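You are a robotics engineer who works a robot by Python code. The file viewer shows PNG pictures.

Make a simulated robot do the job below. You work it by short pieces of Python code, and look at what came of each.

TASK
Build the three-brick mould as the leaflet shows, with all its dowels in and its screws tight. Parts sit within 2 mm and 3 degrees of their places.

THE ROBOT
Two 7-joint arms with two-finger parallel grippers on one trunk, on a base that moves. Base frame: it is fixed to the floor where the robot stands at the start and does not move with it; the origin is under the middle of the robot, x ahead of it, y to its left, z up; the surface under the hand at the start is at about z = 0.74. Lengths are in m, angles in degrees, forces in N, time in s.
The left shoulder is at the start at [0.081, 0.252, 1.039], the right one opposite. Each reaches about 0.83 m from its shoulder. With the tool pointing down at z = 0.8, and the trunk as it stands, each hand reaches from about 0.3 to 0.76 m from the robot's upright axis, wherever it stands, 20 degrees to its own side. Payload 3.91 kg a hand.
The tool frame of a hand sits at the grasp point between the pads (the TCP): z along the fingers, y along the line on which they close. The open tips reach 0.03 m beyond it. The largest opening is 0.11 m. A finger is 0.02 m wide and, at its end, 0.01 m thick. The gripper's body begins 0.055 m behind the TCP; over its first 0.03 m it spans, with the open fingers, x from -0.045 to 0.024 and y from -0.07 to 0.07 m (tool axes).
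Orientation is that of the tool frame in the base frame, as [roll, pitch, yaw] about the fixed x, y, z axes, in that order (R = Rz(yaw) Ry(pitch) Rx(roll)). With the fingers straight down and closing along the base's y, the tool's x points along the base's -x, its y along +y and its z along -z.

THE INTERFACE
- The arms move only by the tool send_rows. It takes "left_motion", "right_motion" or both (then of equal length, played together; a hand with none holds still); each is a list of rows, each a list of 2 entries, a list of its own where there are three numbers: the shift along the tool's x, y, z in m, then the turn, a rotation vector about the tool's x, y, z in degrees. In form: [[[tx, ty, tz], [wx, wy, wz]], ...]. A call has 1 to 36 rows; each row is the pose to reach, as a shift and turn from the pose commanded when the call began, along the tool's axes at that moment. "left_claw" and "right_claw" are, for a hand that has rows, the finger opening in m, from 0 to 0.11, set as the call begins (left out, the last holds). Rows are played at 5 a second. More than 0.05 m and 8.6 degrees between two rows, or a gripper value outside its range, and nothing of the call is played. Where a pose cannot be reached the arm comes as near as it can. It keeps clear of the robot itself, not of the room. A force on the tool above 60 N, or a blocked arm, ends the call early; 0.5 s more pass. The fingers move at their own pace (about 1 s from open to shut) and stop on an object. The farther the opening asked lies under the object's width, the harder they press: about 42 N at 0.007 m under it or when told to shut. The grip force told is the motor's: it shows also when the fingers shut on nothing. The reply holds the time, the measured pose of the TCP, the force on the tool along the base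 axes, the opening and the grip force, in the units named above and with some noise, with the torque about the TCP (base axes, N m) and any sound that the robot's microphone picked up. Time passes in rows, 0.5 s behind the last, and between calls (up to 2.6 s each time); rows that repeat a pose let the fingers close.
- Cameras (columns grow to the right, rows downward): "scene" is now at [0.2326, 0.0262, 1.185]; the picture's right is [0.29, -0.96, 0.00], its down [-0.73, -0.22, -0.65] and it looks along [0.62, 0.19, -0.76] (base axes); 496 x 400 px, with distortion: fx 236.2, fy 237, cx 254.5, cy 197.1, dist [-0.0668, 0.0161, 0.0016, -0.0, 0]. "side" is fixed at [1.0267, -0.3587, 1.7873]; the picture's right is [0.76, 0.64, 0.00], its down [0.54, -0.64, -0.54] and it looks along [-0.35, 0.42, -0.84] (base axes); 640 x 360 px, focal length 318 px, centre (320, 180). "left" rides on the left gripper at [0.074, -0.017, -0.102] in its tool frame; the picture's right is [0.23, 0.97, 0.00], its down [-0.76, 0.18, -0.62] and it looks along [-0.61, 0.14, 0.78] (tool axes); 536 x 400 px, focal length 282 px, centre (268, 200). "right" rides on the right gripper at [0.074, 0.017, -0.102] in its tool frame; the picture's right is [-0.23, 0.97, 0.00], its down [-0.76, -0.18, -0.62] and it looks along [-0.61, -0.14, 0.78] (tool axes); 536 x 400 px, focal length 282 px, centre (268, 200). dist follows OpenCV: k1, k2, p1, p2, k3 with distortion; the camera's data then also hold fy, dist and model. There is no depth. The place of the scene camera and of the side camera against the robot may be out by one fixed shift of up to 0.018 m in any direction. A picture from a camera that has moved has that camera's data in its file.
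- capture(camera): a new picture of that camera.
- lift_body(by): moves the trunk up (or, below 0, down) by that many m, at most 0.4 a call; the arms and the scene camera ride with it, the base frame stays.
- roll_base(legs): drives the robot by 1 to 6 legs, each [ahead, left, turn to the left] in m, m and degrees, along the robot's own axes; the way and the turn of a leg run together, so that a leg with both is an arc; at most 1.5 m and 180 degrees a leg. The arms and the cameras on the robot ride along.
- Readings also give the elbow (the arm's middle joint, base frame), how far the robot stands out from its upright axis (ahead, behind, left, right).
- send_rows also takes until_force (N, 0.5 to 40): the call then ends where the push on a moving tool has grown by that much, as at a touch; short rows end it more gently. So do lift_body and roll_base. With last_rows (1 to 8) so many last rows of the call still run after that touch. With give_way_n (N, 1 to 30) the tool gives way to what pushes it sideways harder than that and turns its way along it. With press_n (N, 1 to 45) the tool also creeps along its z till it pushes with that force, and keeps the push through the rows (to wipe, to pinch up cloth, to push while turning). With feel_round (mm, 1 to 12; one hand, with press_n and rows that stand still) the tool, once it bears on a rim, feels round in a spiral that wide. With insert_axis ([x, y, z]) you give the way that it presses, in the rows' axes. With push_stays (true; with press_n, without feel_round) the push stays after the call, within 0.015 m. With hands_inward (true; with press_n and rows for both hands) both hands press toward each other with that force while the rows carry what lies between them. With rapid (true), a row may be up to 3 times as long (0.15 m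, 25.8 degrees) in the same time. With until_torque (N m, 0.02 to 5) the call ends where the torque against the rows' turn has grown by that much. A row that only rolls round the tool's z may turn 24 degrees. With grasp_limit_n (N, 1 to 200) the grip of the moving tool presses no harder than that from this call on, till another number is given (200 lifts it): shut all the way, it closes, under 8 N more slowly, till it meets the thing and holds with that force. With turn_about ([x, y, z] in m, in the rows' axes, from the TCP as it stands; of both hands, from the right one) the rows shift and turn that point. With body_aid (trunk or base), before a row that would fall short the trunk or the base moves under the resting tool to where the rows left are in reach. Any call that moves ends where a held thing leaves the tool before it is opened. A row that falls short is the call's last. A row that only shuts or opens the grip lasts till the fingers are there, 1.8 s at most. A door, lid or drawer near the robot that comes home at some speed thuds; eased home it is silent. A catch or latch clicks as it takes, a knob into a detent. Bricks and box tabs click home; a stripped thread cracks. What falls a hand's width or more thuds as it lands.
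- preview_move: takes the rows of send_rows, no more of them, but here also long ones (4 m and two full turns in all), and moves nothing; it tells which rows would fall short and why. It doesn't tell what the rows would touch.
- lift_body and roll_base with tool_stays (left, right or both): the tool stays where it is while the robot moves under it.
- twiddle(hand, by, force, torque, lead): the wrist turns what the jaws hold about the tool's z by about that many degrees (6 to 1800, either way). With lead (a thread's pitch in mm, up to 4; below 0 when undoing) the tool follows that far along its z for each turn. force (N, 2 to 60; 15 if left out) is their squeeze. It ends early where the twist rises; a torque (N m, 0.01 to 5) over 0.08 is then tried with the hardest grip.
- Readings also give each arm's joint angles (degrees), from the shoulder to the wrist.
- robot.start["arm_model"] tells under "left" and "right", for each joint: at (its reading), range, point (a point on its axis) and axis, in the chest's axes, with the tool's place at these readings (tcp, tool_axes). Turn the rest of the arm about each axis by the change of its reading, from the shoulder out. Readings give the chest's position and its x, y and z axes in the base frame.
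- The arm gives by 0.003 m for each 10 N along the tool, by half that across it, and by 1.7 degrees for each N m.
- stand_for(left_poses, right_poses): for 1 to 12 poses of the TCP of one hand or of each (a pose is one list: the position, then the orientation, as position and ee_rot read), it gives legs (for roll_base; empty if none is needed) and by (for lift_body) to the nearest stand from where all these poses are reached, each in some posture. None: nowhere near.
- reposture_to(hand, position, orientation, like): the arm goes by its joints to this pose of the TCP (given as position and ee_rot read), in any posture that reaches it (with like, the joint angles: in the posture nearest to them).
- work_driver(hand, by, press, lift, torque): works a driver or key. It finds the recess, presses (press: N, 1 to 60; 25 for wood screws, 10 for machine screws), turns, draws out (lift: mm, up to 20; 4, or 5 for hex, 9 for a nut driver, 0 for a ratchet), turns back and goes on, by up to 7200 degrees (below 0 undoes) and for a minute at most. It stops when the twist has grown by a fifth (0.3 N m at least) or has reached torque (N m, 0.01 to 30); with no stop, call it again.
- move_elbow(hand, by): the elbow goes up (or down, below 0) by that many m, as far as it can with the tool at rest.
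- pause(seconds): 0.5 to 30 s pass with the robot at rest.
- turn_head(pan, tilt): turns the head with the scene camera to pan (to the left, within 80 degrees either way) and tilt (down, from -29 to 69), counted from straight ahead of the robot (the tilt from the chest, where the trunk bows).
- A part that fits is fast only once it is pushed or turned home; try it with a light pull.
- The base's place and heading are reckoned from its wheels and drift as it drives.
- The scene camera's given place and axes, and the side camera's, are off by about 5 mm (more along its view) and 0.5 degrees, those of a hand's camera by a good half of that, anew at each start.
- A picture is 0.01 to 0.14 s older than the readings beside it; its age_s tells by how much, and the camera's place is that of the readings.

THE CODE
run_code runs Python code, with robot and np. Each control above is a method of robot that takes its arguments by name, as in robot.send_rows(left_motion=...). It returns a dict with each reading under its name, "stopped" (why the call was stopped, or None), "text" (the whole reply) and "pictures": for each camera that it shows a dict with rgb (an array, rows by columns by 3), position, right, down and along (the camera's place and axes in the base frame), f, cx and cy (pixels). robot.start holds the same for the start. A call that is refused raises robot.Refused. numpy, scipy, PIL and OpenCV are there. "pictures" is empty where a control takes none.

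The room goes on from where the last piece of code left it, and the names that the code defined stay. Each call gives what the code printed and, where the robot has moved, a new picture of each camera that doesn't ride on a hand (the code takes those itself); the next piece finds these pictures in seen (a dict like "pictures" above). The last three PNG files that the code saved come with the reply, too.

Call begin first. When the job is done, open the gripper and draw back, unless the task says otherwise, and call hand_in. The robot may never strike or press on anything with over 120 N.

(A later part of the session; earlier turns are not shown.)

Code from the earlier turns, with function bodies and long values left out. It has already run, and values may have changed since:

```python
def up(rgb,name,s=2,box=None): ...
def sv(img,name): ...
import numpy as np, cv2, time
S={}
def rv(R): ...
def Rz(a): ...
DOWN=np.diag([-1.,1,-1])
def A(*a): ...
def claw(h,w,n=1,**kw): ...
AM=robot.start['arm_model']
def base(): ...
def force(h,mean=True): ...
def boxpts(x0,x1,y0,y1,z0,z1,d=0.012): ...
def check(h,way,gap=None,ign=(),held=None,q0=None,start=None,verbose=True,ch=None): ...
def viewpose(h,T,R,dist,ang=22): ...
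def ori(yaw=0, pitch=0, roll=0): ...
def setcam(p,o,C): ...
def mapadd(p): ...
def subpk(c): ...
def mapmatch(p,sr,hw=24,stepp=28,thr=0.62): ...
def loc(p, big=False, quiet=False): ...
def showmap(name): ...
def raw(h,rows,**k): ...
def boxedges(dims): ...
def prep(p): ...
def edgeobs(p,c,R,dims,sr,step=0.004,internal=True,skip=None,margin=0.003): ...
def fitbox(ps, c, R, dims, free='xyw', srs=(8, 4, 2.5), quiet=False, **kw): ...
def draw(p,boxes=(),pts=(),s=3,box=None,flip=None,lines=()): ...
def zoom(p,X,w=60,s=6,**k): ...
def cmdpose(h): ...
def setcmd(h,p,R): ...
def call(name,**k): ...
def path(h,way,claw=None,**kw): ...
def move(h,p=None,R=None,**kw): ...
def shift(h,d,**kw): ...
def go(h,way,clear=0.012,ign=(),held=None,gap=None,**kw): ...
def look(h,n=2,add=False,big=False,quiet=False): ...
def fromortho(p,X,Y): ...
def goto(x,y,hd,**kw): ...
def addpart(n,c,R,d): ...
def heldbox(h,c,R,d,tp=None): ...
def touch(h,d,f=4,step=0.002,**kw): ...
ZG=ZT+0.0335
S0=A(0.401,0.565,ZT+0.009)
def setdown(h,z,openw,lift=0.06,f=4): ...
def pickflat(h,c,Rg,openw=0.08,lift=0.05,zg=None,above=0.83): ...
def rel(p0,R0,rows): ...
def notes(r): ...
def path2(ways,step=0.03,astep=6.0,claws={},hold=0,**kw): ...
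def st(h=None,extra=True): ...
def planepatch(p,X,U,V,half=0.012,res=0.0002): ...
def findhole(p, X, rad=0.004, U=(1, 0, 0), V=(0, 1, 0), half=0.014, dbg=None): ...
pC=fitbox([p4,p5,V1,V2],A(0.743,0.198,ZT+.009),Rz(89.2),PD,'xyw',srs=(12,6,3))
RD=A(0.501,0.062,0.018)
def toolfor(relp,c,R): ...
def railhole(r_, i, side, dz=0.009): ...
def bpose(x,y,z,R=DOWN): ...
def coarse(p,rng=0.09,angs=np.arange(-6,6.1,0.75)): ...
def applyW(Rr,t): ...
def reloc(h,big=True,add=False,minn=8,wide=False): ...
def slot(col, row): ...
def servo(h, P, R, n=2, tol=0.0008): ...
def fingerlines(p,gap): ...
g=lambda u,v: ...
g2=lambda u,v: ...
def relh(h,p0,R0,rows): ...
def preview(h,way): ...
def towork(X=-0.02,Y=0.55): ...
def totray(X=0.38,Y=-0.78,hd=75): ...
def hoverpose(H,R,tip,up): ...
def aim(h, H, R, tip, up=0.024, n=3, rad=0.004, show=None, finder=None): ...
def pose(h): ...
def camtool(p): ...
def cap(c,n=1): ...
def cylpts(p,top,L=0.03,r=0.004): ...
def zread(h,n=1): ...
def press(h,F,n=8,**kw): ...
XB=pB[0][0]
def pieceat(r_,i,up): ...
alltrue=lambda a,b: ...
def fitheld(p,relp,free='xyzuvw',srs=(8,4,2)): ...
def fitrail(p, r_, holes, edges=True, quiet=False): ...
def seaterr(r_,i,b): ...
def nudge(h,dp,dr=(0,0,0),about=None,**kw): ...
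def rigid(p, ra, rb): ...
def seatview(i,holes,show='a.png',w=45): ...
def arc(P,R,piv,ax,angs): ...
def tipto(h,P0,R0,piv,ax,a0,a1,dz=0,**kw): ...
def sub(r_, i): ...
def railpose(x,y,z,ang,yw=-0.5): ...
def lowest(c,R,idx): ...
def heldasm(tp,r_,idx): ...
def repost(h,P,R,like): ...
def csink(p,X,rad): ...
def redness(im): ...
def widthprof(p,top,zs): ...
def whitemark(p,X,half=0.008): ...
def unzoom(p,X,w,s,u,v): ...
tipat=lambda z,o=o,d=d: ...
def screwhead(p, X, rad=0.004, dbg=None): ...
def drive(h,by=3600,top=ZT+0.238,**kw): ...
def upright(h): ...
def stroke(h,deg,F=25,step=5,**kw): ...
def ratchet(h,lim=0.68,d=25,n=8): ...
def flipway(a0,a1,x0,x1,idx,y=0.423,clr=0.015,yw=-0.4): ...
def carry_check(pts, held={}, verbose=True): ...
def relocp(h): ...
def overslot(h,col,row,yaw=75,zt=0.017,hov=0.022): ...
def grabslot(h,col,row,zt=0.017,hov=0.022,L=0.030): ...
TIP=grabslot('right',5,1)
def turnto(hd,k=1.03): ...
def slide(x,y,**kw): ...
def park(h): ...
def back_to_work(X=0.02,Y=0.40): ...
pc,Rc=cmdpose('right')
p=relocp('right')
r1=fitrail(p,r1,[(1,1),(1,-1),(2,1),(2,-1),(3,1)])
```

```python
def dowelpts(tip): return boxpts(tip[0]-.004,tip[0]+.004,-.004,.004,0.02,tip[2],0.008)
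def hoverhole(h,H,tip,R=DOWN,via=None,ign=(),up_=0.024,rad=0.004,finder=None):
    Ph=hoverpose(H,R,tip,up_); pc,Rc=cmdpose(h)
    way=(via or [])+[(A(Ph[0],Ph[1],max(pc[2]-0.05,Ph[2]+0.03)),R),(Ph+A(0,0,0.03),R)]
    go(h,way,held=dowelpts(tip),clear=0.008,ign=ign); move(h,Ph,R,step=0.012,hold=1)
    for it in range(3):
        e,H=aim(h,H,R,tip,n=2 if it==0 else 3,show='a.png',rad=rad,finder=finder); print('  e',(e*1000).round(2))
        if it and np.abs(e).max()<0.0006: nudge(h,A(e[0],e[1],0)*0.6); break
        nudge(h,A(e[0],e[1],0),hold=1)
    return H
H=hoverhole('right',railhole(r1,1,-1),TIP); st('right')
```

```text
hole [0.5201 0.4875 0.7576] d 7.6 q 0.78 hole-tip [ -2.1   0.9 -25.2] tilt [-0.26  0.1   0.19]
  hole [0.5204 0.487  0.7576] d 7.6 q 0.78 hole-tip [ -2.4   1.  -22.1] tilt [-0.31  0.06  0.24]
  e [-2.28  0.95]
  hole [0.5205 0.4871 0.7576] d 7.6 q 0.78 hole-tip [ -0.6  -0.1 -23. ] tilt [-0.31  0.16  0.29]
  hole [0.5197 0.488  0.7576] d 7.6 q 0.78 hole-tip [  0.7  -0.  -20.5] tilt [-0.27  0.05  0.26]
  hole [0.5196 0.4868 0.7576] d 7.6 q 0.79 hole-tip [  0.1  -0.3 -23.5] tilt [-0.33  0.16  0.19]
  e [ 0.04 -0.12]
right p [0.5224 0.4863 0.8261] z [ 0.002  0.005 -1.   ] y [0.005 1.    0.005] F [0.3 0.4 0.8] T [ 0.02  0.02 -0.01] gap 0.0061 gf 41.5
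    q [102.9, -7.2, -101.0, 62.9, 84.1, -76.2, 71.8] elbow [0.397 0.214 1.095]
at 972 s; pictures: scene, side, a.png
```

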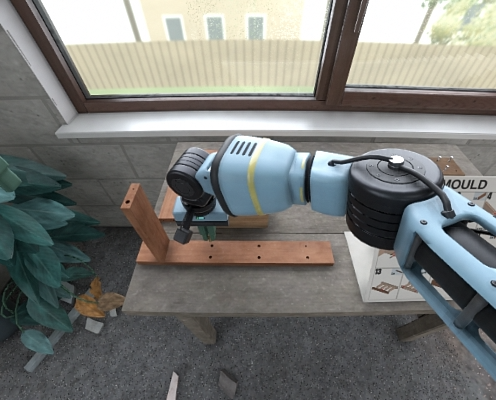

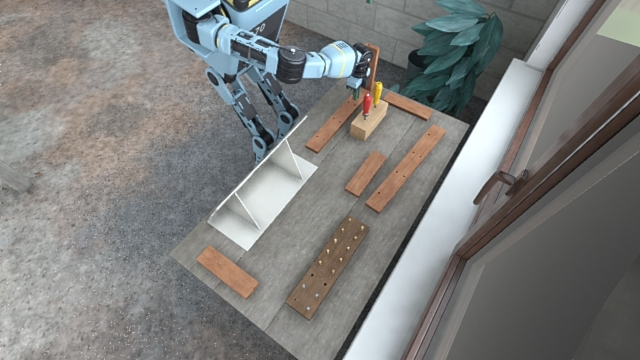

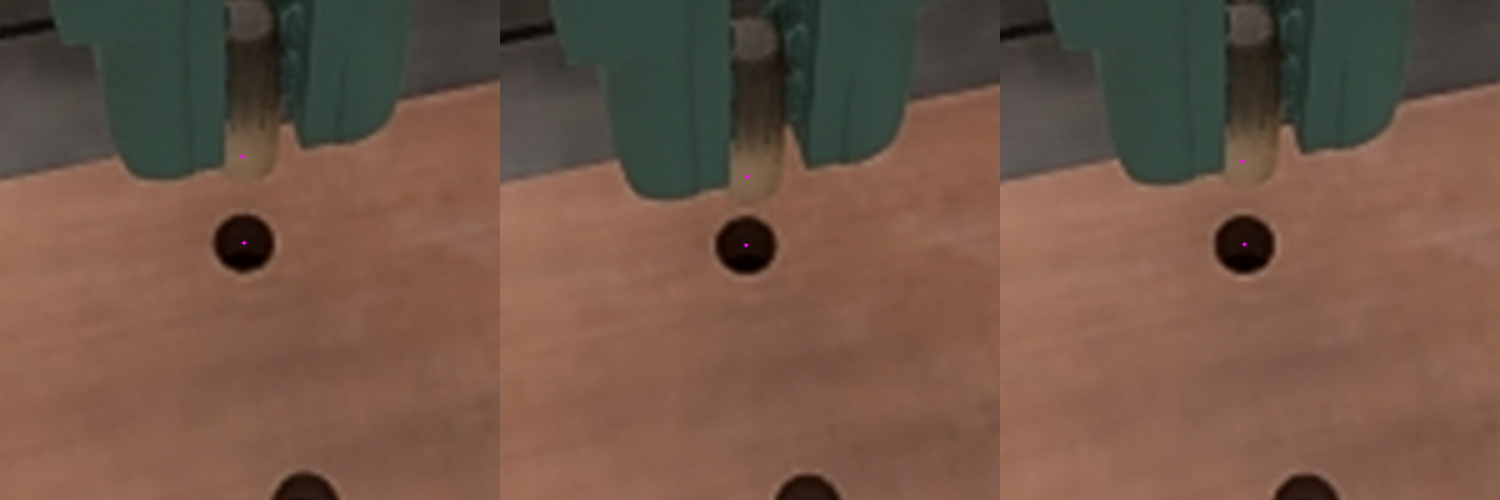

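```python
def depth(h,H,tip): p,R=pose(h); return round((H[2]-(p+R@tip)[2])*1000,1)
def startdowel(h,H,tip,Fs=(12,20)):
    pc,Rc=cmdpose(h); z0=H[2]+tip[2]
    move(h,A(pc[0],pc[1],z0+0.005),Rc,step=0.006)
    r=move(h,A(pc[0],pc[1],z0-0.008),Rc,step=0.0015,until_force=5); print('  touch depth',depth(h,H,tip),'F',force(h).round(1))
    for F in Fs:
        press(h,F,8); print('  press',F,'depth',depth(h,H,tip),'F',force(h).round(1),'gap',S[h+'_finger_gap'])
        if depth(h,H,tip)<2.0: break
    p=cap(h,2); tp,tR=p['tcp']; sv(zoom(p,H,45,8,pts=[H]+cylpts(p,tip-A(0,0,0.03))),'a.png')
startdowel('right',H,TIP)
```

```text
stopped: stopped in row 9 (right hand): the force on the tool changed by as much as was asked
  touch depth 3.8 F [ 0.6 -0.2  0.1]
  press 12 depth 8.0 F [ 1.7 -1.  10.1] gap 0.0061
  press 20 depth 8.8 F [ 0.6 -2.4 17.5] gap 0.0061
at 979 s; pictures: scene, side, a.png
```

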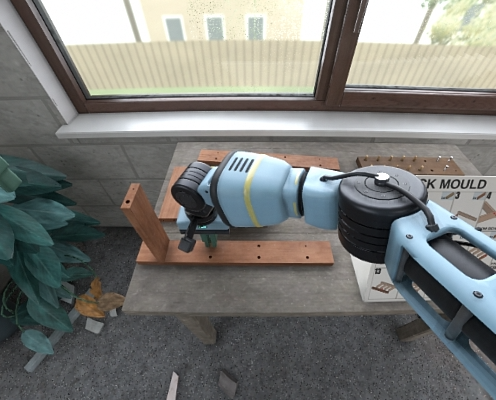

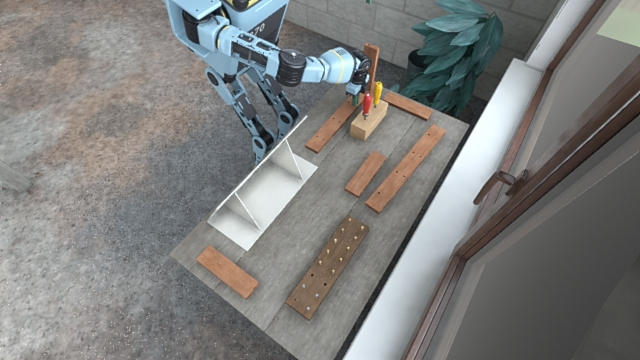

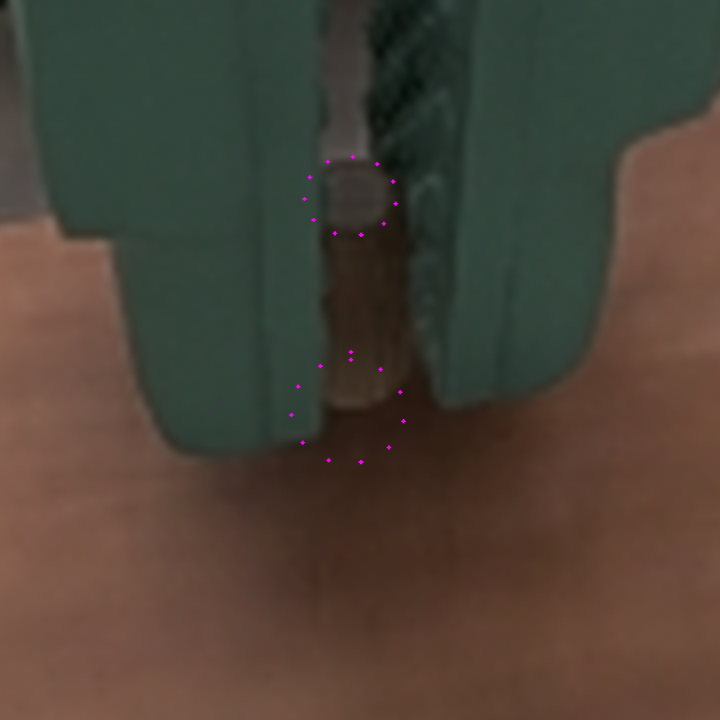

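```python
def pushhome(h,H,tip,Fs=(20,30,40),out=0.024):
    press(h,2,3); claw(h,0.02,2)
    pc,Rc=cmdpose(h); xy=pc+Rc@A(tip[0],0,0)
    move(h,A(pc[0],pc[1],H[2]+out+0.030+0.008),Rc,step=0.008); move(h,A(xy[0],xy[1],H[2]+out+0.030+0.008),Rc,claw=0,hold=3)
    so=lambda:round((pose(h)[0][2]-0.030-H[2])*1000,1)
    r=move(h,A(xy[0],xy[1],H[2]+0.030+0.004),Rc,step=0.0015,until_force=5); print('  touch: stands out',so())
    for F in Fs:
        press(h,F,7); print('  push',F,'stands out',so(),'F',force(h).round(1),'gap',S[h+'_finger_gap'])
    press(h,4,4); print('  eased: stands out',so(),'F',force(h).round(1))
    shift(h,[0,0,0.04],step=0.01,hold=1)
    p=cap(h,2); sv(zoom(p,H+A(0,0,0.01),50,7,pts=[H,H+A(0,0,0.0195)]),'a.png')
pushhome('right',H,TIP)
```

```text
stopped: stopped in row 11 (right hand): the force on the tool changed by as much as was asked
  touch: stands out 19.9
  push 20 stands out 19.7 F [-2.2 -2.8 17.3] gap 0.0
  push 30 stands out 17.4 F [-4.1 -4.5 27.8] gap 0.0
  push 40 stands out 17.3 F [-5.5 -6.3 38.2] gap 0.0
  eased: stands out 17.7 F [-2.5 -2.3 13. ]
  !! right off its aim by [-0.7  1.   3.9] 0.0 F [ 0.7 -1.2  0.1]
at 992 s; pictures: scene, side, a.png
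```

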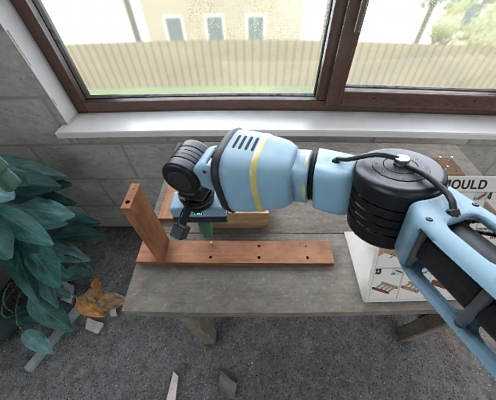

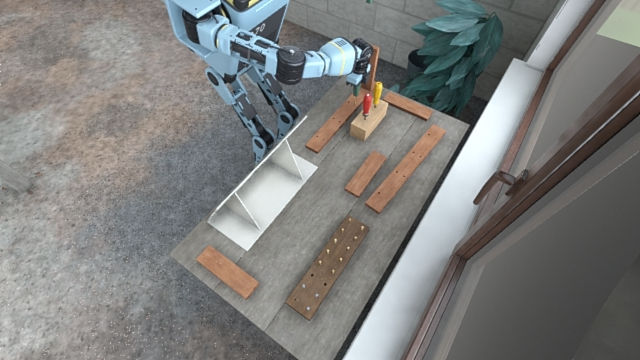

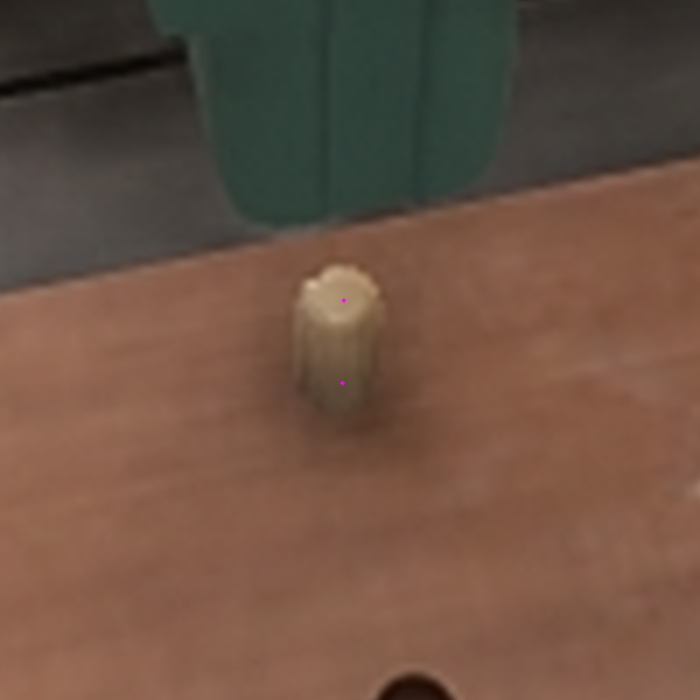

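```python
def to_tray(X=0.38,Y=-0.78,hd=75):
    park('right')
    assert carry_check([(0.04,-0.15,0),(0.06,-0.72,0),(0.06,-0.72,hd),(X,Y,hd)])>0.04
    slide(0.04,-0.15); relocp('right'); slide(0.06,-0.72); turnto(hd); slide(X,Y); relocp('right'); print('base',base())
to_tray()
p=overslot('right',4,0); TIP=grabslot('right',4,0); print(TIP)
```

```text
!! right off its aim by [-0.1 -2.7 -2.6] 0.2 F [ 1.1 -0.2  0.3]
  carry [(('right', 'leaflet'), 0.065), (('left', 'leaflet'), 0.068), (('right', 'window'), 0.108), (('left', 'piece'), 0.112)]
  coarse z 31.9 ang 0.00 [-2. 12. -0.]
  loc right n 265 inl 264 med 0.05 d [ 1.17  0.25 -1.1  -0.09 -0.01  0.23]
  drift [-1.8 10.   0.2]
  coarse z 34.4 ang 0.00 [-5.  2. -0.]
  loc right n 396 inl 394 med 0.04 d [ 0.62  0.23 -0.37  0.03  0.07 -0.1 ]
  drift [-5.2  2.9 -0.1]
base [ 0.3806 -0.7823 72.6826]
  servo err [-1.7 -0.3 -0.3] [-0.01 -0.    0.13] 121
  servo err [-0.7  0.   0.2] [0.   0.01 0.15] 120
  top in tool [-2.1  0.5 17.2] n 91
right p [ 0.7959 -0.2056  0.7992] z [-0.002  0.    -1.   ] y [-0.965  0.262  0.002] F [-0.1  0.3  0. ] T [0.01 0.   0.01] gap 0.0062 gf 42.3
right p [ 0.7967 -0.2044  0.8178] z [-0.001  0.002 -1.   ] y [-0.965  0.262  0.002] F [-0.1 -0.   0.1] T [ 0.01 -0.01  0.01] gap 0.0062 gf 41.9
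right p [ 0.7956 -0.2021  0.8785] z [-0.001  0.002 -1.   ] y [-0.965  0.262  0.002] F [ 0.2  0.2 -0. ] T [-0.04  0.03 -0.01] gap 0.0062 gf 42.0
[-0.0021  0.      0.0472]
at 1024 s; pictures: scene, side, a.png
```

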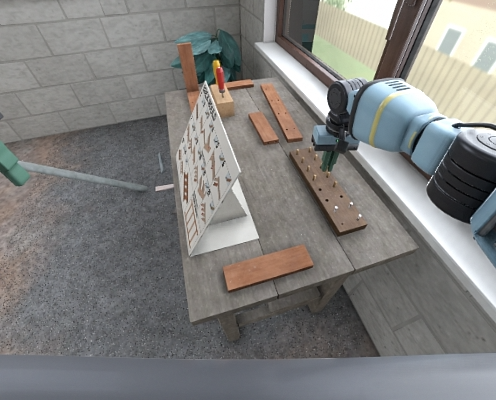

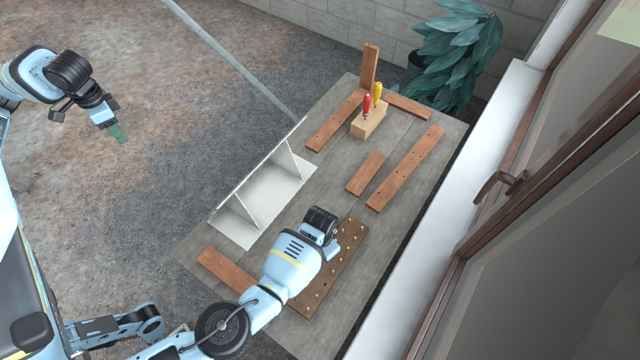

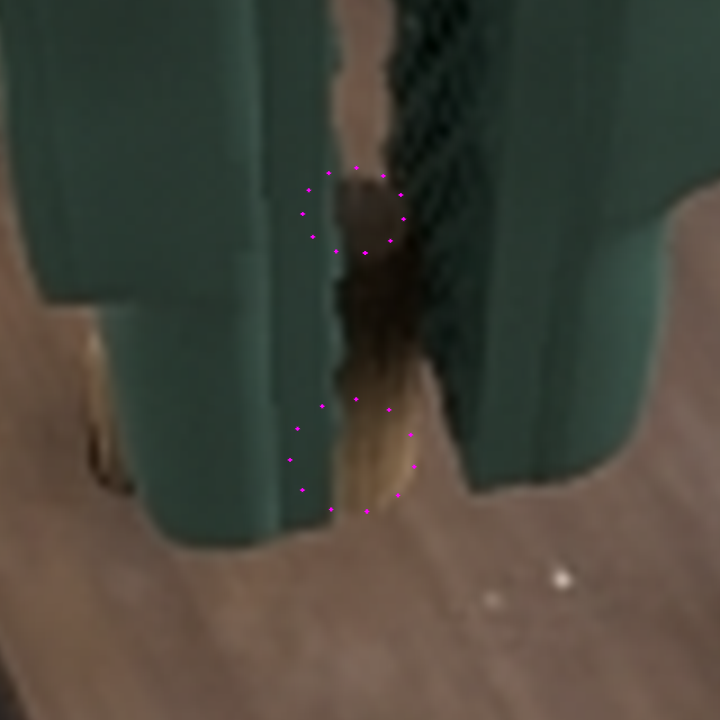

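```python
def carry_back(Y=0.40,X=0.02,T=(0.52,0.30,1.08)):
    pc,Rc=cmdpose('right'); go('right',[(pc+A(-0.05,0,0.10),Rc),bpose(0.56,-0.23,1.12)])
    back_to_work(X,Y)
    go('right',[(A(*T),DOWN)]); return relocp('right')
p=carry_back(); r1=fitrail(p,r1,[(2,1),(2,-1),(3,1),(3,-1)])
H=hoverhole('right',railhole(r1,1,1),TIP); st('right')
```

```text
carry [(('left', 'leaflet'), 0.066), (('right', 'leaflet'), 0.07), (('right', 'window'), 0.102), (('left', 'piece'), 0.111)]
  coarse z 31.9 ang 1.50 [-5.  2. -0.]
  loc right n 299 inl 299 med 0.05 d [-0.76  1.53 -0.79 -0.07  0.01 -0.39]
  drift [-6.9 -9.2  1.1]
base [0.0212 0.4015 0.0616]
  coarse z 29.2 ang 0.00 [ 2. -4. -0.]
  loc right n 292 inl 263 med 0.11 d [-1.13  0.42  0.5  -0.07 -0.08  0.23]
  drift [ 0.5 -5.6  0.2]
  rail right [0.5038 0.4252 0.7486] yaw 89.12 holes 3
  hole [0.4888 0.4873 0.7576] d 7.5 q 0.77 hole-tip [ -0.5   0.4 -23.6] tilt [ 0.23  0.09 -0.21]
  hole [0.4889 0.4865 0.7576] d 7.6 q 0.78 hole-tip [ -0.2   0.8 -23. ] tilt [ 0.13 -0.   -0.17]
  e [-0.35  0.59]
  hole [0.4892 0.4884 0.7576] d 7.6 q 0.78 hole-tip [ -0.3  -0.2 -22.6] tilt [ 0.12  0.   -0.18]
  hole [0.4882 0.4862 0.7576] d 7.6 q 0.77 hole-tip [ -0.4  -0.2 -20.9] tilt [ 0.2   0.02 -0.3 ]
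  hole [0.4865 0.4869 0.7576] d 7.5 q 0.78 hole-tip [ -0.4  -0.2 -21.4] tilt [ 0.09  0.08 -0.21]
  e [-0.38 -0.19]
right p [0.4866 0.488  0.8253] z [-0.  0. -1.] y [-0.003  1.     0.   ] F [-0.4  0.1 -0.4] T [ 0.01  0.01 -0.01] gap 0.0062 gf 41.9
    q [101.4, -4.7, -100.2, 71.3, 80.8, -77.6, 78.1] elbow [0.4   0.203 1.088]
at 1053 s; pictures: scene, side, a.png
```

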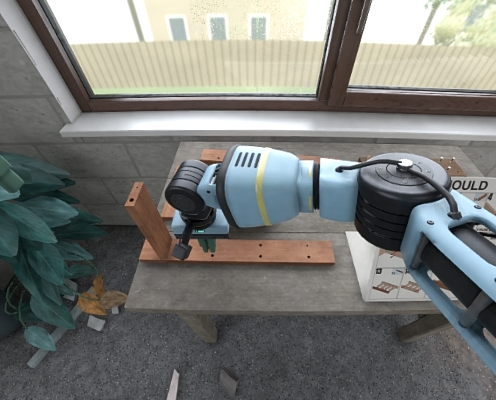

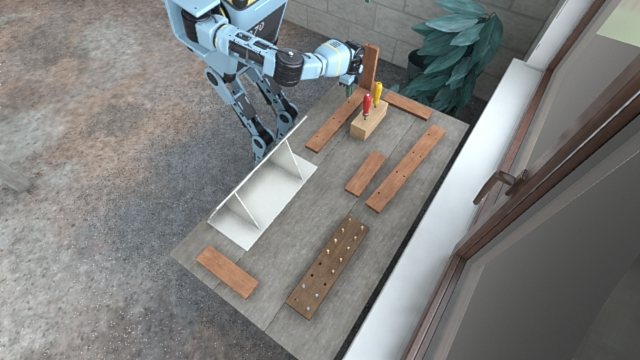

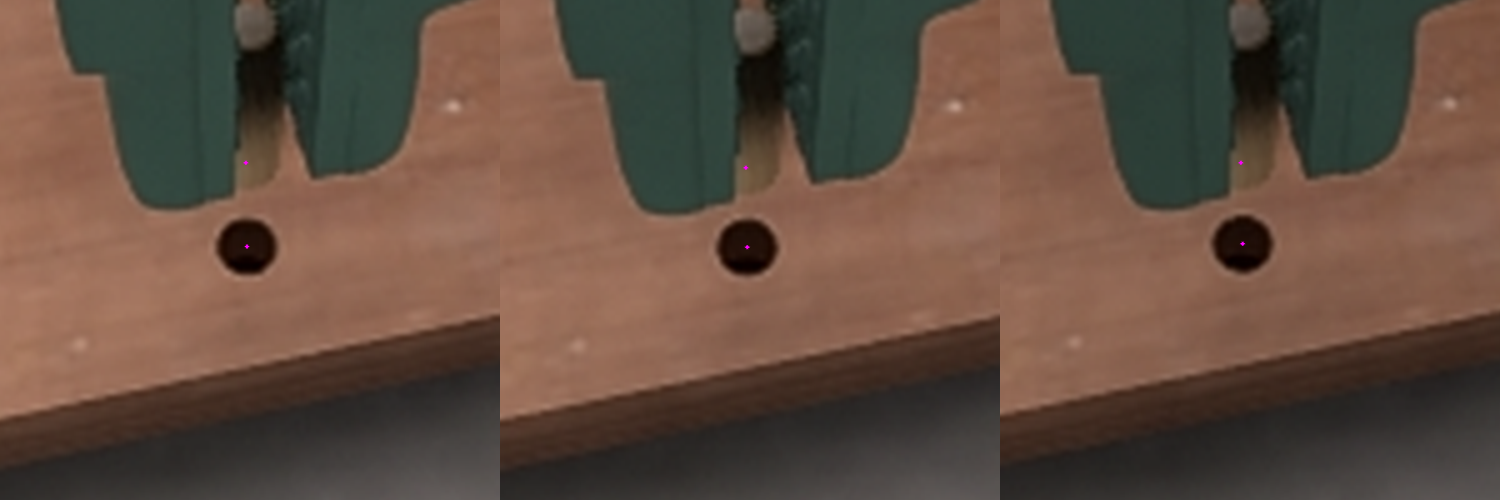

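```python
def insert(h,H,tip,mind=6,**kw):
    startdowel(h,H,tip)
    if depth(h,H,tip)<mind: raise RuntimeError('dowel not in')
    pushhome(h,H,tip,**kw)
insert('right',H,TIP)
```

```text
stopped: stopped in row 9 (right hand): the force on the tool changed by as much as was asked
  touch depth 4.6 F [ 0.4 -0.  -2.6]
  press 12 depth 9.8 F [-0.3 -1.9  9.5] gap 0.0062
  press 20 depth 16.8 F [-1.  -2.8 15.2] gap 0.0062
  stopped: stopped in row 13 (right hand): the force on the tool changed by as much as was asked
  touch: stands out 20.9
  push 20 stands out 19.8 F [ 0.5 -2.3 17.2] gap 0.0002
  push 30 stands out 18.5 F [-0.1 -3.3 28. ] gap 0.0002
  stopped: stopped in row 2 (right hand): the force on the tool passed its limit at 91 N (the readings are from after the stop); the commanded pose is now the measured one
  push 40 stands out 17.1 F [ 0.3 -1.9 34.9] gap 0.0044
  eased: stands out 15.9 F [-0.  -1.2  3.3]
at 1074 s; hardest force stop 91 N; pictures: scene, side, a.png
```

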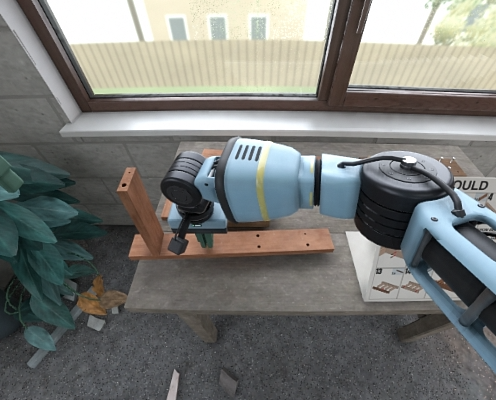

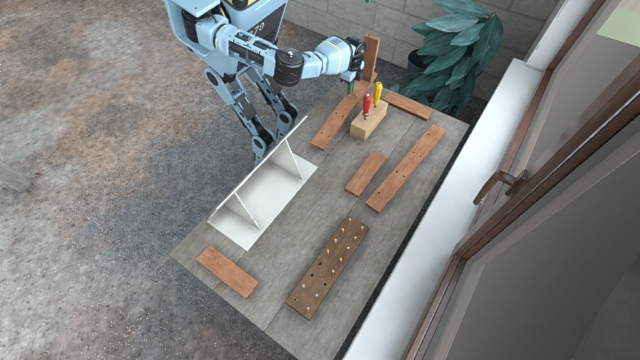

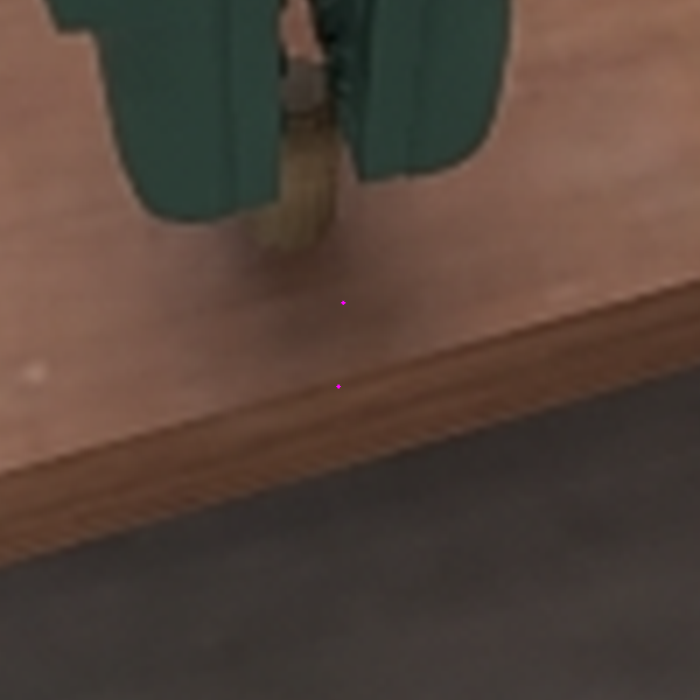

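```python
st('right')
pc,Rc=cmdpose('right')
r=move('right',A(pc[0],pc[1],H[2]+0.030+0.0159+0.008),Rc,step=0.003,until_force=8); st('right',False)
print('stands',(pose('right')[0][2]-0.03-H[2])*1000)
p=cap('right',2); sv(zoom(p,H+A(0,0,0.01),90,4,pts=[H,H+A(0,0,0.0195)],boxes=[r1]),'a.png')
```

```text
right p [0.4897 0.4906 0.8428] z [ 0.007  0.002 -1.   ] y [0.    1.    0.002] F [ 0.1  0.7 -4.6] T [ 0.02  0.08 -0.02] gap 0.0045 gf 26.4
    q [101.7, -4.6, -97.4, 71.9, 79.9, -80.0, 78.3] elbow [0.395 0.203 1.092]
right p [0.4894 0.4897 0.8109] z [-0.     0.003 -1.   ] y [-0.003  1.     0.003] F [ 0.5 -0.2 -0.9] T [0.   0.02 0.  ] gap 0.0 gf 0.1
stands 23.299999999999656
at 1077 s; pictures: scene, side, a.png
```

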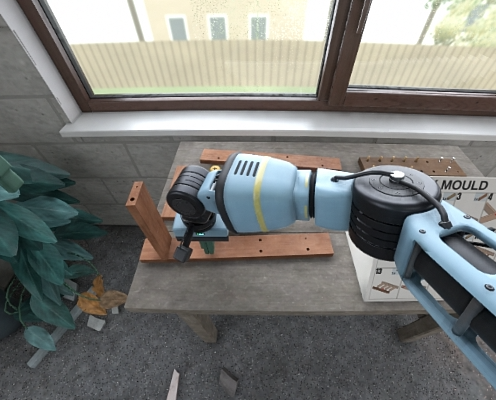

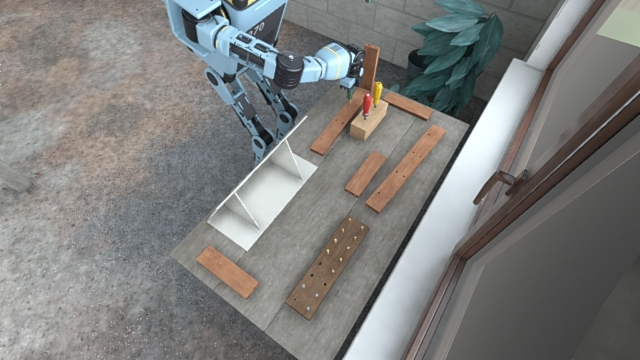

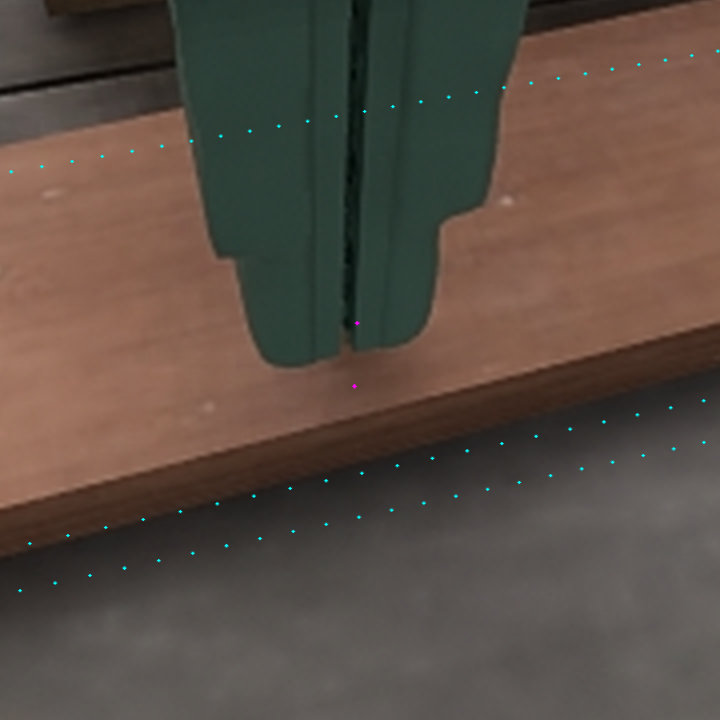

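```python
shift('right',[0,0,0.05],step=0.01); st('right',False)
T=railhole(r1,1,0); P,R=viewpose('right',T+A(0,0,0.01),Rz(45)@ori(0,42,0),0.265)
go('right',[(A(0.47,0.42,0.92),DOWN),(P,R)],claw=0.05)
p=look('right',3); r1=(r1[0]+A(0.008,0,0),Rz(-1.2)@r1[1],RD); r1=fitbox([p],*r1,'xyw',srs=(12,6,3)); r1=fitrail(p,r1,[(2,1),(2,-1)])
bB=fitbox([p],*sub(r1,0),'xyzuv'); print('B vs nominal',((bB[0]-sub(r1,0)[0])*1000).round(1),rv(bB[1]@sub(r1,0)[1].T).round(2))
sv(draw(p,boxes=[r1,sub(r1,0)],s=2),'a.png')
sv(zoom(p,railhole(r1,1,0,0.02),40,9,pts=[railhole(r1,1,s,0.009+z) for s in(1,-1) for z in(0,0.019)]),'b.png')
```

```text
right p [0.4908 0.4891 0.8618] z [ 0.002  0.005 -1.   ] y [-0.003  1.     0.005] F [0.8 0.4 0.8] T [-0.01  0.01 -0.01] gap 0.0 gf 0.0
  loc right n 42 inl 39 med 0.04 d [-1.75 -0.55  1.01  0.01 -0.    0.11]
  box c [0.5153 0.425  0.7486] rv [ 0.   0.  92.3] dims [0.501 0.062 0.018] n 222 med 0.17 sd [0.07 0.71 0.03]
  rail right [0.5152 0.4248 0.7486] yaw 92.30 holes 2
  box c [0.5079 0.6047 0.8676] rv [ 66.51  71.06 -68.91] dims [0.22  0.062 0.018] n 9 med 0.13 sd [11.6  17.36 24.99 14.26  9.06]
B vs nominal [ 0.1 -4.7 -0. ] [-0.54  1.47 -0.01]
at 1082 s; pictures: scene, side, a.png, b.png
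```

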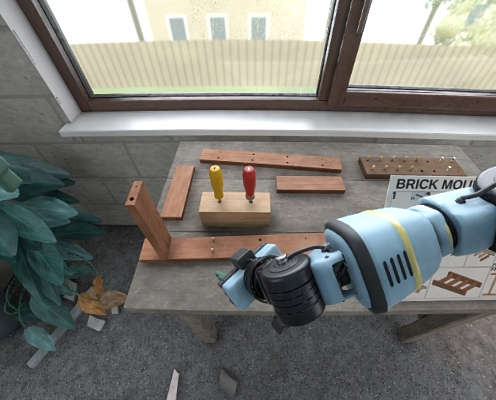

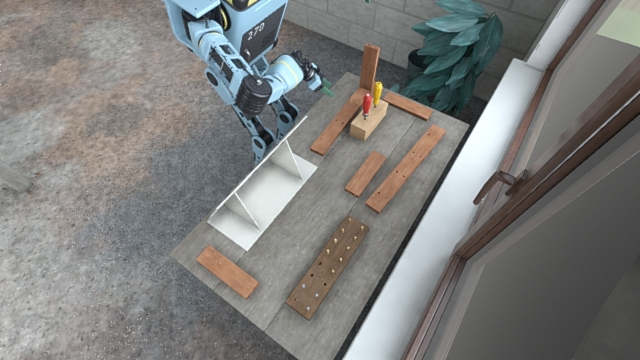

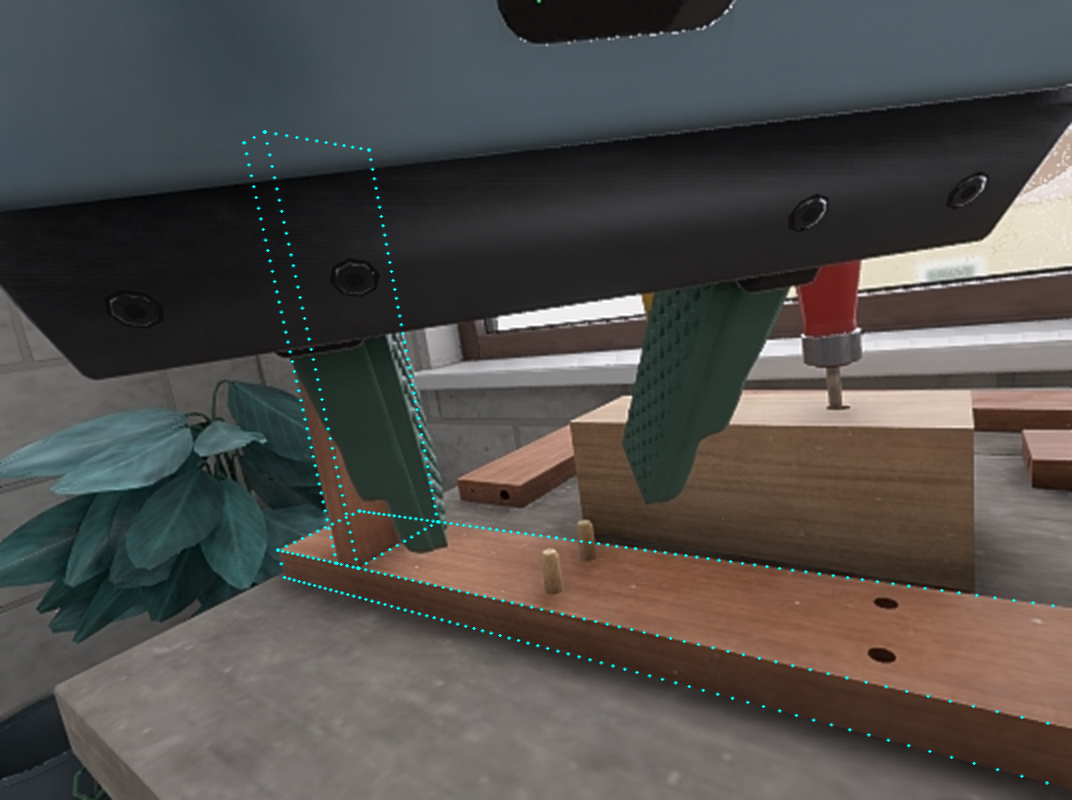

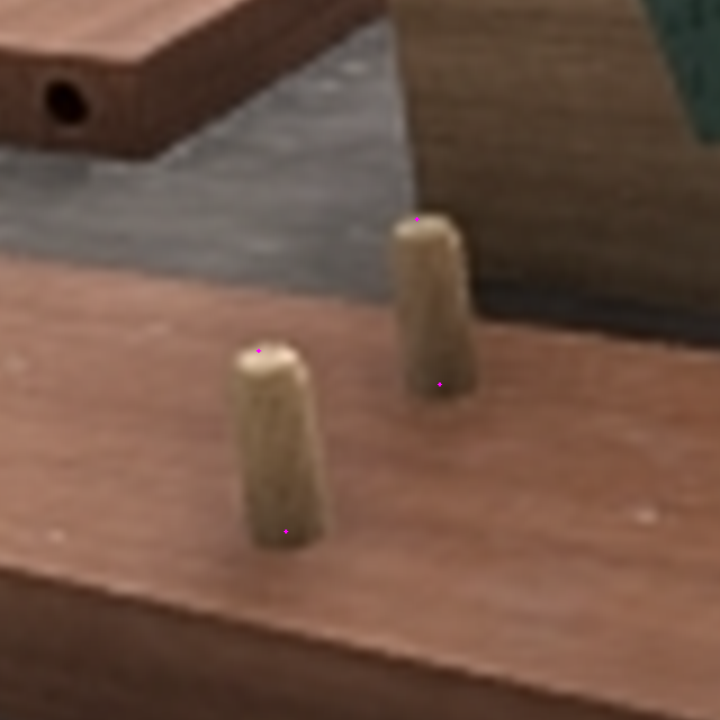

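```python
addpart('r1',*r1); addpart('piece',*sub(r1,0))
print(pC, ZG, S0, XB)
slide(0.05,0.40)
Rg=ori(90); c=pC[0]
way=[(A(0.47,0.40,0.98),ori(45,10,0)),(A(0.62,0.22,1.04),Rg),(A(c[0],c[1]-0.03,0.88),Rg)]
print(check('right',way+[(A(c[0],c[1]-0.03,ZG),Rg)],gap=0.08,ign=('pC',))); print(preview('right',way+[(A(c[0],c[1]-0.03,ZG),Rg)]))
```

```text
(array([0.744 , 0.1978, 0.7486]), array([[ 0.0093, -1.    ,  0.    ],
       [ 1.    ,  0.0093,  0.    ],
       [ 0.    ,  0.    ,  1.    ]]), array([0.22 , 0.062, 0.018])) 0.7731 [0.401  0.565  0.7486] 0.4004264164037021
  check right ikfail 9 q [  98.    7. -105.   18.  102.  -69.  -79.] [('leaflet/arm', -0.045), ('table/fing', 0.003), ('r2/fing', 0.016), ('drivers/fing', 0.042)]
(np.float64(-0.045028442254275075), 9, array([  98.4035,    7.0419, -105.2755,   18.2426,  102.2382,  -69.1691,  -78.5788]))
right hand would fall short: row 9, 10 (row 9: the arm is stretched; short by 0.045 m and 0.0 degrees; the last pose is in reach with the trunk moved by -0.05 m; with body_aid the robot looks for a place from which the rows are in reach)
at 1083 s; pictures: scene, side
```

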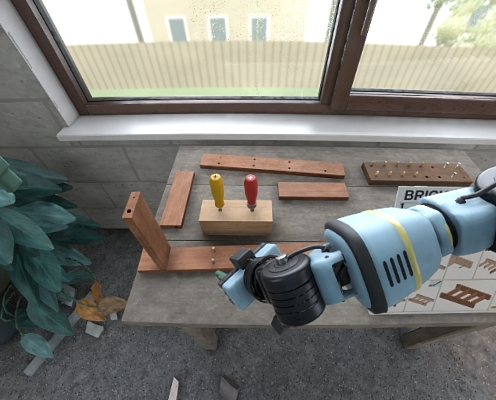

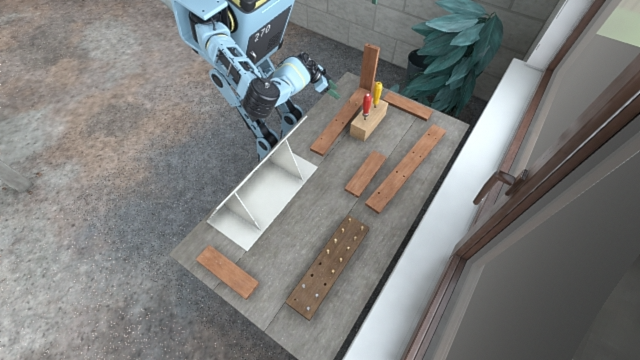

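```python
print(robot.start['text'])
print(S['text'])
print(AM['left']['point'][:2], AM['left']['range'])
p=cap('side',3); up(p['rgb'],'a.png',4,(170,0,390,200))
```

```text
clock: 0.0
left_position: [0.4114, 0.2095, 1.0676]
left_ee_rot: [-179.9, -0.1, 179.8]
left_force: [-0.2, 0.3, 0.6]
left_torque: [0.0, -0.01, 0.02]
left_finger_gap: 0.11
left_grip_force: 0.0
left_joint angles: [138.3, 45.2, -66.7, 114.2, 115.4, -115.2, 76.9]
left_elbow: [0.3237, 0.4701, 1.1164]
right_position: [0.5791, -0.154, 1.0185]
right_ee_rot: [-180.0, 0.0, 179.9]
right_force: [0.0, -0.4, 0.5]
right_torque: [-0.02, -0.01, -0.01]
right_finger_gap: 0.11
right_grip_force: 0.1
right_joint angles: [128.8, 24.4, -67.4, 78.0, -90.5, 115.2, -125.5]
right_elbow: [0.3945, -0.3642, 1.0786]
trunk travel left (down, up): [-0.3, 0.214]
robot x, y, heading: [0.002, -0.0006, 0.1]
stands out: [0.631, 0.316, 0.542, 0.443]
chest position: [0.0641, -0.0002, 1.0499]
chest axes: [[0.8328, 0.0, -0.5536], [0.0, 1.0, 0.0], [0.5536, 0.0, 0.8328]]
head pan, tilt: [16.7, 49.7]
clock: 1083.0
left_position: [0.4648, 0.7209, 1.1187]
left_ee_rot: [179.8, -0.2, -179.5]
left_force: [-0.2, 0.0, 0.5]
left_torque: [0.02, -0.03, -0.04]
left_finger_gap: 0.0496
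left_grip_force: 0.0
left_joint angles: [127.5, 67.7, -78.4, 117.6, 106.3, -108.8, 53.1]
left_elbow: [0.2662, 0.931, 1.2045]
right_position: [0.4631, 0.4053, 0.8565]
right_ee_rot: [-179.5, 42.0, -134.1]
right_force: [-0.6, 0.2, 0.8]
right_torque: [0.05, 0.01, 0.0]
right_finger_gap: 0.0494
right_grip_force: 0.0
right_joint angles: [101.8, 23.2, -111.3, 125.1, 22.4, -61.5, 78.3]
right_elbow: [0.4358, 0.0252, 1.0846]
trunk travel left (down, up): [-0.424, 0.09]
robot x, y, heading: [0.0669, 0.3828, 0.4]
stands out: [0.452, 0.281, 0.62, 0.426]
chest position: [0.1071, 0.3803, 1.1719]
chest axes: [[0.9123, 0.0109, -0.4094], [-0.0119, 0.9999, 0.0001], [0.4094, 0.0048, 0.9123]]
head pan, tilt: [0.0, 50.0]
stops so far: 2, the hardest at 91 N
[[0.02, 0.182, 0.0], [0.02, 0.252, 0.0]] [[-66.0, 170.0], [-23.0, 147.0], [-147.0, 147.0], [2.0, 144.0], [-164.0, 164.0], [-115.0, 115.0], [-172.0, 172.0]]
at 1083 s; pictures: a.png
```

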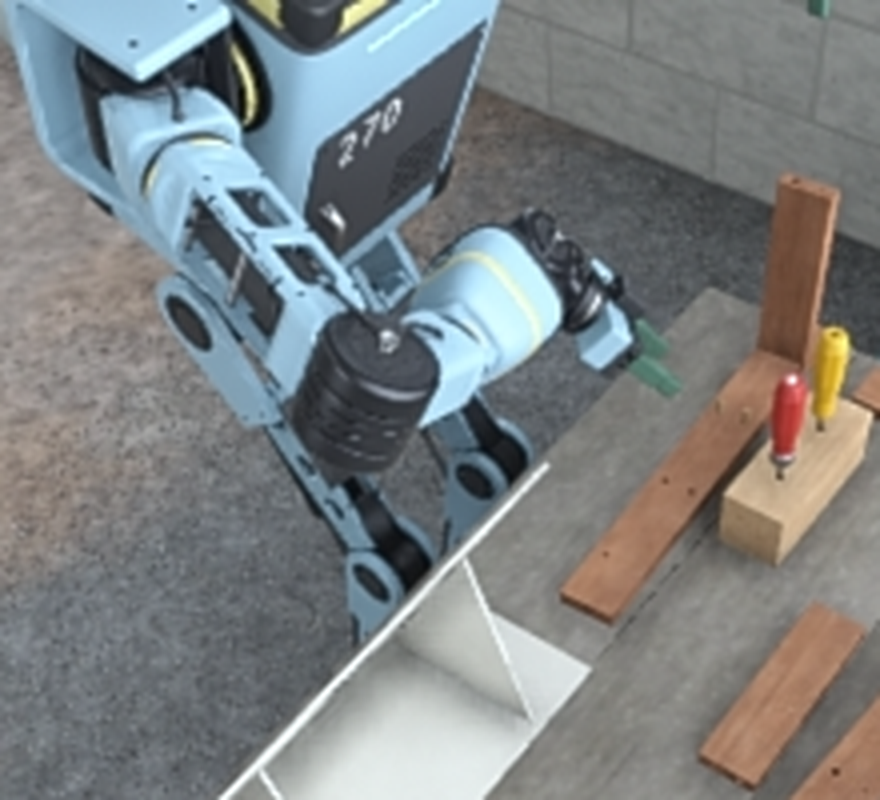

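```python
go('right',[(A(0.45,0.36,0.98),ori(30,15,0)),(A(0.50,0.30,1.11),DOWN),bpose(0.50,-0.23,1.12)])
print(carry_check([(0.05,0.10,0),(0.13,0.08,0)]))
slide(0.05,0.10); slide(0.125,0.08); print(base())
Rg=ori(-90); c=pC[0]
way=[(A(0.62,0.30,1.10),ori(-45)),(A(c[0]-0.03,c[1],1.0),Rg)]
print(check('left',way+[(A(c[0],c[1]-0.03,ZG),Rg)],gap=0.08,ign=('pC',))); print(preview('left',way+[(A(c[0],c[1]-0.03,ZG),Rg)]))
Rg=ori(90)
way=[(A(0.62,0.30,1.10),ori(45)),(A(c[0]-0.03,c[1],1.0),Rg)]
print(check('left',way+[(A(c[0],c[1]-0.03,ZG),Rg)],gap=0.08,ign=('pC',))); print(preview('left',way+[(A(c[0],c[1]-0.03,ZG),Rg)]))
```

```text
carry [(('right', 'leaflet'), 0.069), (('left', 'piece'), 0.112), (('left', 'drivers'), 0.149), (('right', 'drivers'), 0.163)]
0.06906164975930618
[ 0.1274  0.0805 -0.0058]
  check left ikfail 0 q [ 94.   4. -91.  39.  79. -73. -53.] [('table/fing', 0.003), ('r2/fing', 0.016), ('drivers/arm', 0.032), ('leaflet/arm', 0.044)]
(np.float64(0.0034999999999999476), 0, array([ 93.7993,   3.5411, -91.1928,  39.0892,  79.1741, -73.4144, -52.5835]))
every row is in reach
  check left ikfail 0 q [ 95.   3. -96.  39.  84. -72. 128.] [('table/fing', 0.003), ('r2/fing', 0.016), ('drivers/arm', 0.032), ('leaflet/arm', 0.044)]
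(np.float64(0.0034999999999999476), 0, array([ 95.496 ,   3.4285, -96.2937,  39.0721,  84.0465, -71.6024, 127.6812]))
every row is in reach
at 1092 s; pictures: scene, side
```

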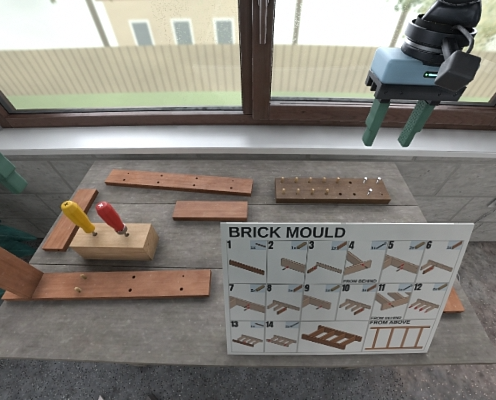

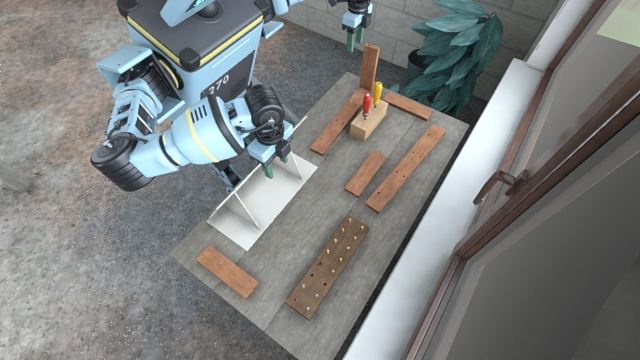

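```python
Rg=ori(-90)
go('left',[(A(0.62,0.30,1.10),ori(-45)),(A(c[0]-0.02,c[1]-0.02,1.0),Rg)],claw=0.08)
p=relocp('left'); pC=fitbox([p],*pC,'xyw'); st('left')
c=pC[0]; yc=rv(pC[1])[2]-90; Rg=ori(-90+yc); G=c+pC[1]@A(-0.03,0,0)
go('left',[(A(G[0],G[1],0.84),Rg)],ign=('pC',)); st('left')
p=look('left',2); pC=fitbox([p],*pC,'xyw'); sv(draw(p,boxes=[pC],s=2),'a.png')
print(check('left',[(A(G[0],G[1],ZG),Rg)],ign=('pC','table')))
```

```text
coarse z 33.6 ang 0.00 [ 1.  6. -0.]
  loc left n 206 inl 204 med 0.05 d [-0.45  0.92  0.24 -0.05 -0.08  0.1 ]
  drift [0.7 5.9 0.1]
  box c [0.7443 0.1988 0.7486] rv [ 0.    0.   89.44] dims [0.22  0.062 0.018] n 56 med 0.03 sd [0.1  0.2  0.11]
left p [0.7234 0.1838 1.0007] z [-0.005  0.002 -1.   ] y [ 1.    -0.002 -0.005] F [-0.1  0.5 -0.6] T [-0.04  0.01  0.  ] gap 0.0796 gf 0.1
    q [114.2, 16.8, -87.1, 67.8, 89.6, -93.3, -39.1] elbow [0.51  0.403 1.174]
left p [0.7435 0.1674 0.8403] z [ 0.004  0.002 -1.   ] y [ 1.    -0.009  0.003] F [-1.1 -0.3 -0.4] T [ 0.02 -0.01  0.02] gap 0.0796 gf 0.1
    q [101.1, 8.4, -93.1, 51.2, 83.2, -78.5, -46.6] elbow [0.506 0.355 1.093]
  loc left n 42 inl 39 med 0.08 d [ 0.06 -0.09 -0.31 -0.   -0.02 -0.01]
  box c [0.7443 0.1988 0.7486] rv [ 0.    0.   89.45] dims [0.22  0.062 0.018] n 80 med 0.22 sd [0.08 0.19 0.1 ]
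  check left ikfail 0 q [ 95.   4. -94.  41.  82. -73. -52.] [('r2/fing', 0.016), ('drivers/arm', 0.03), ('leaflet/arm', 0.047), ('block/cam', 0.067)]
(np.float64(0.01609267310723439), 0, array([ 95.0917,   3.7426, -94.3765,  40.6636,  81.8493, -72.5306, -51.6993]))
at 1097 s; pictures: scene, side, a.png
```

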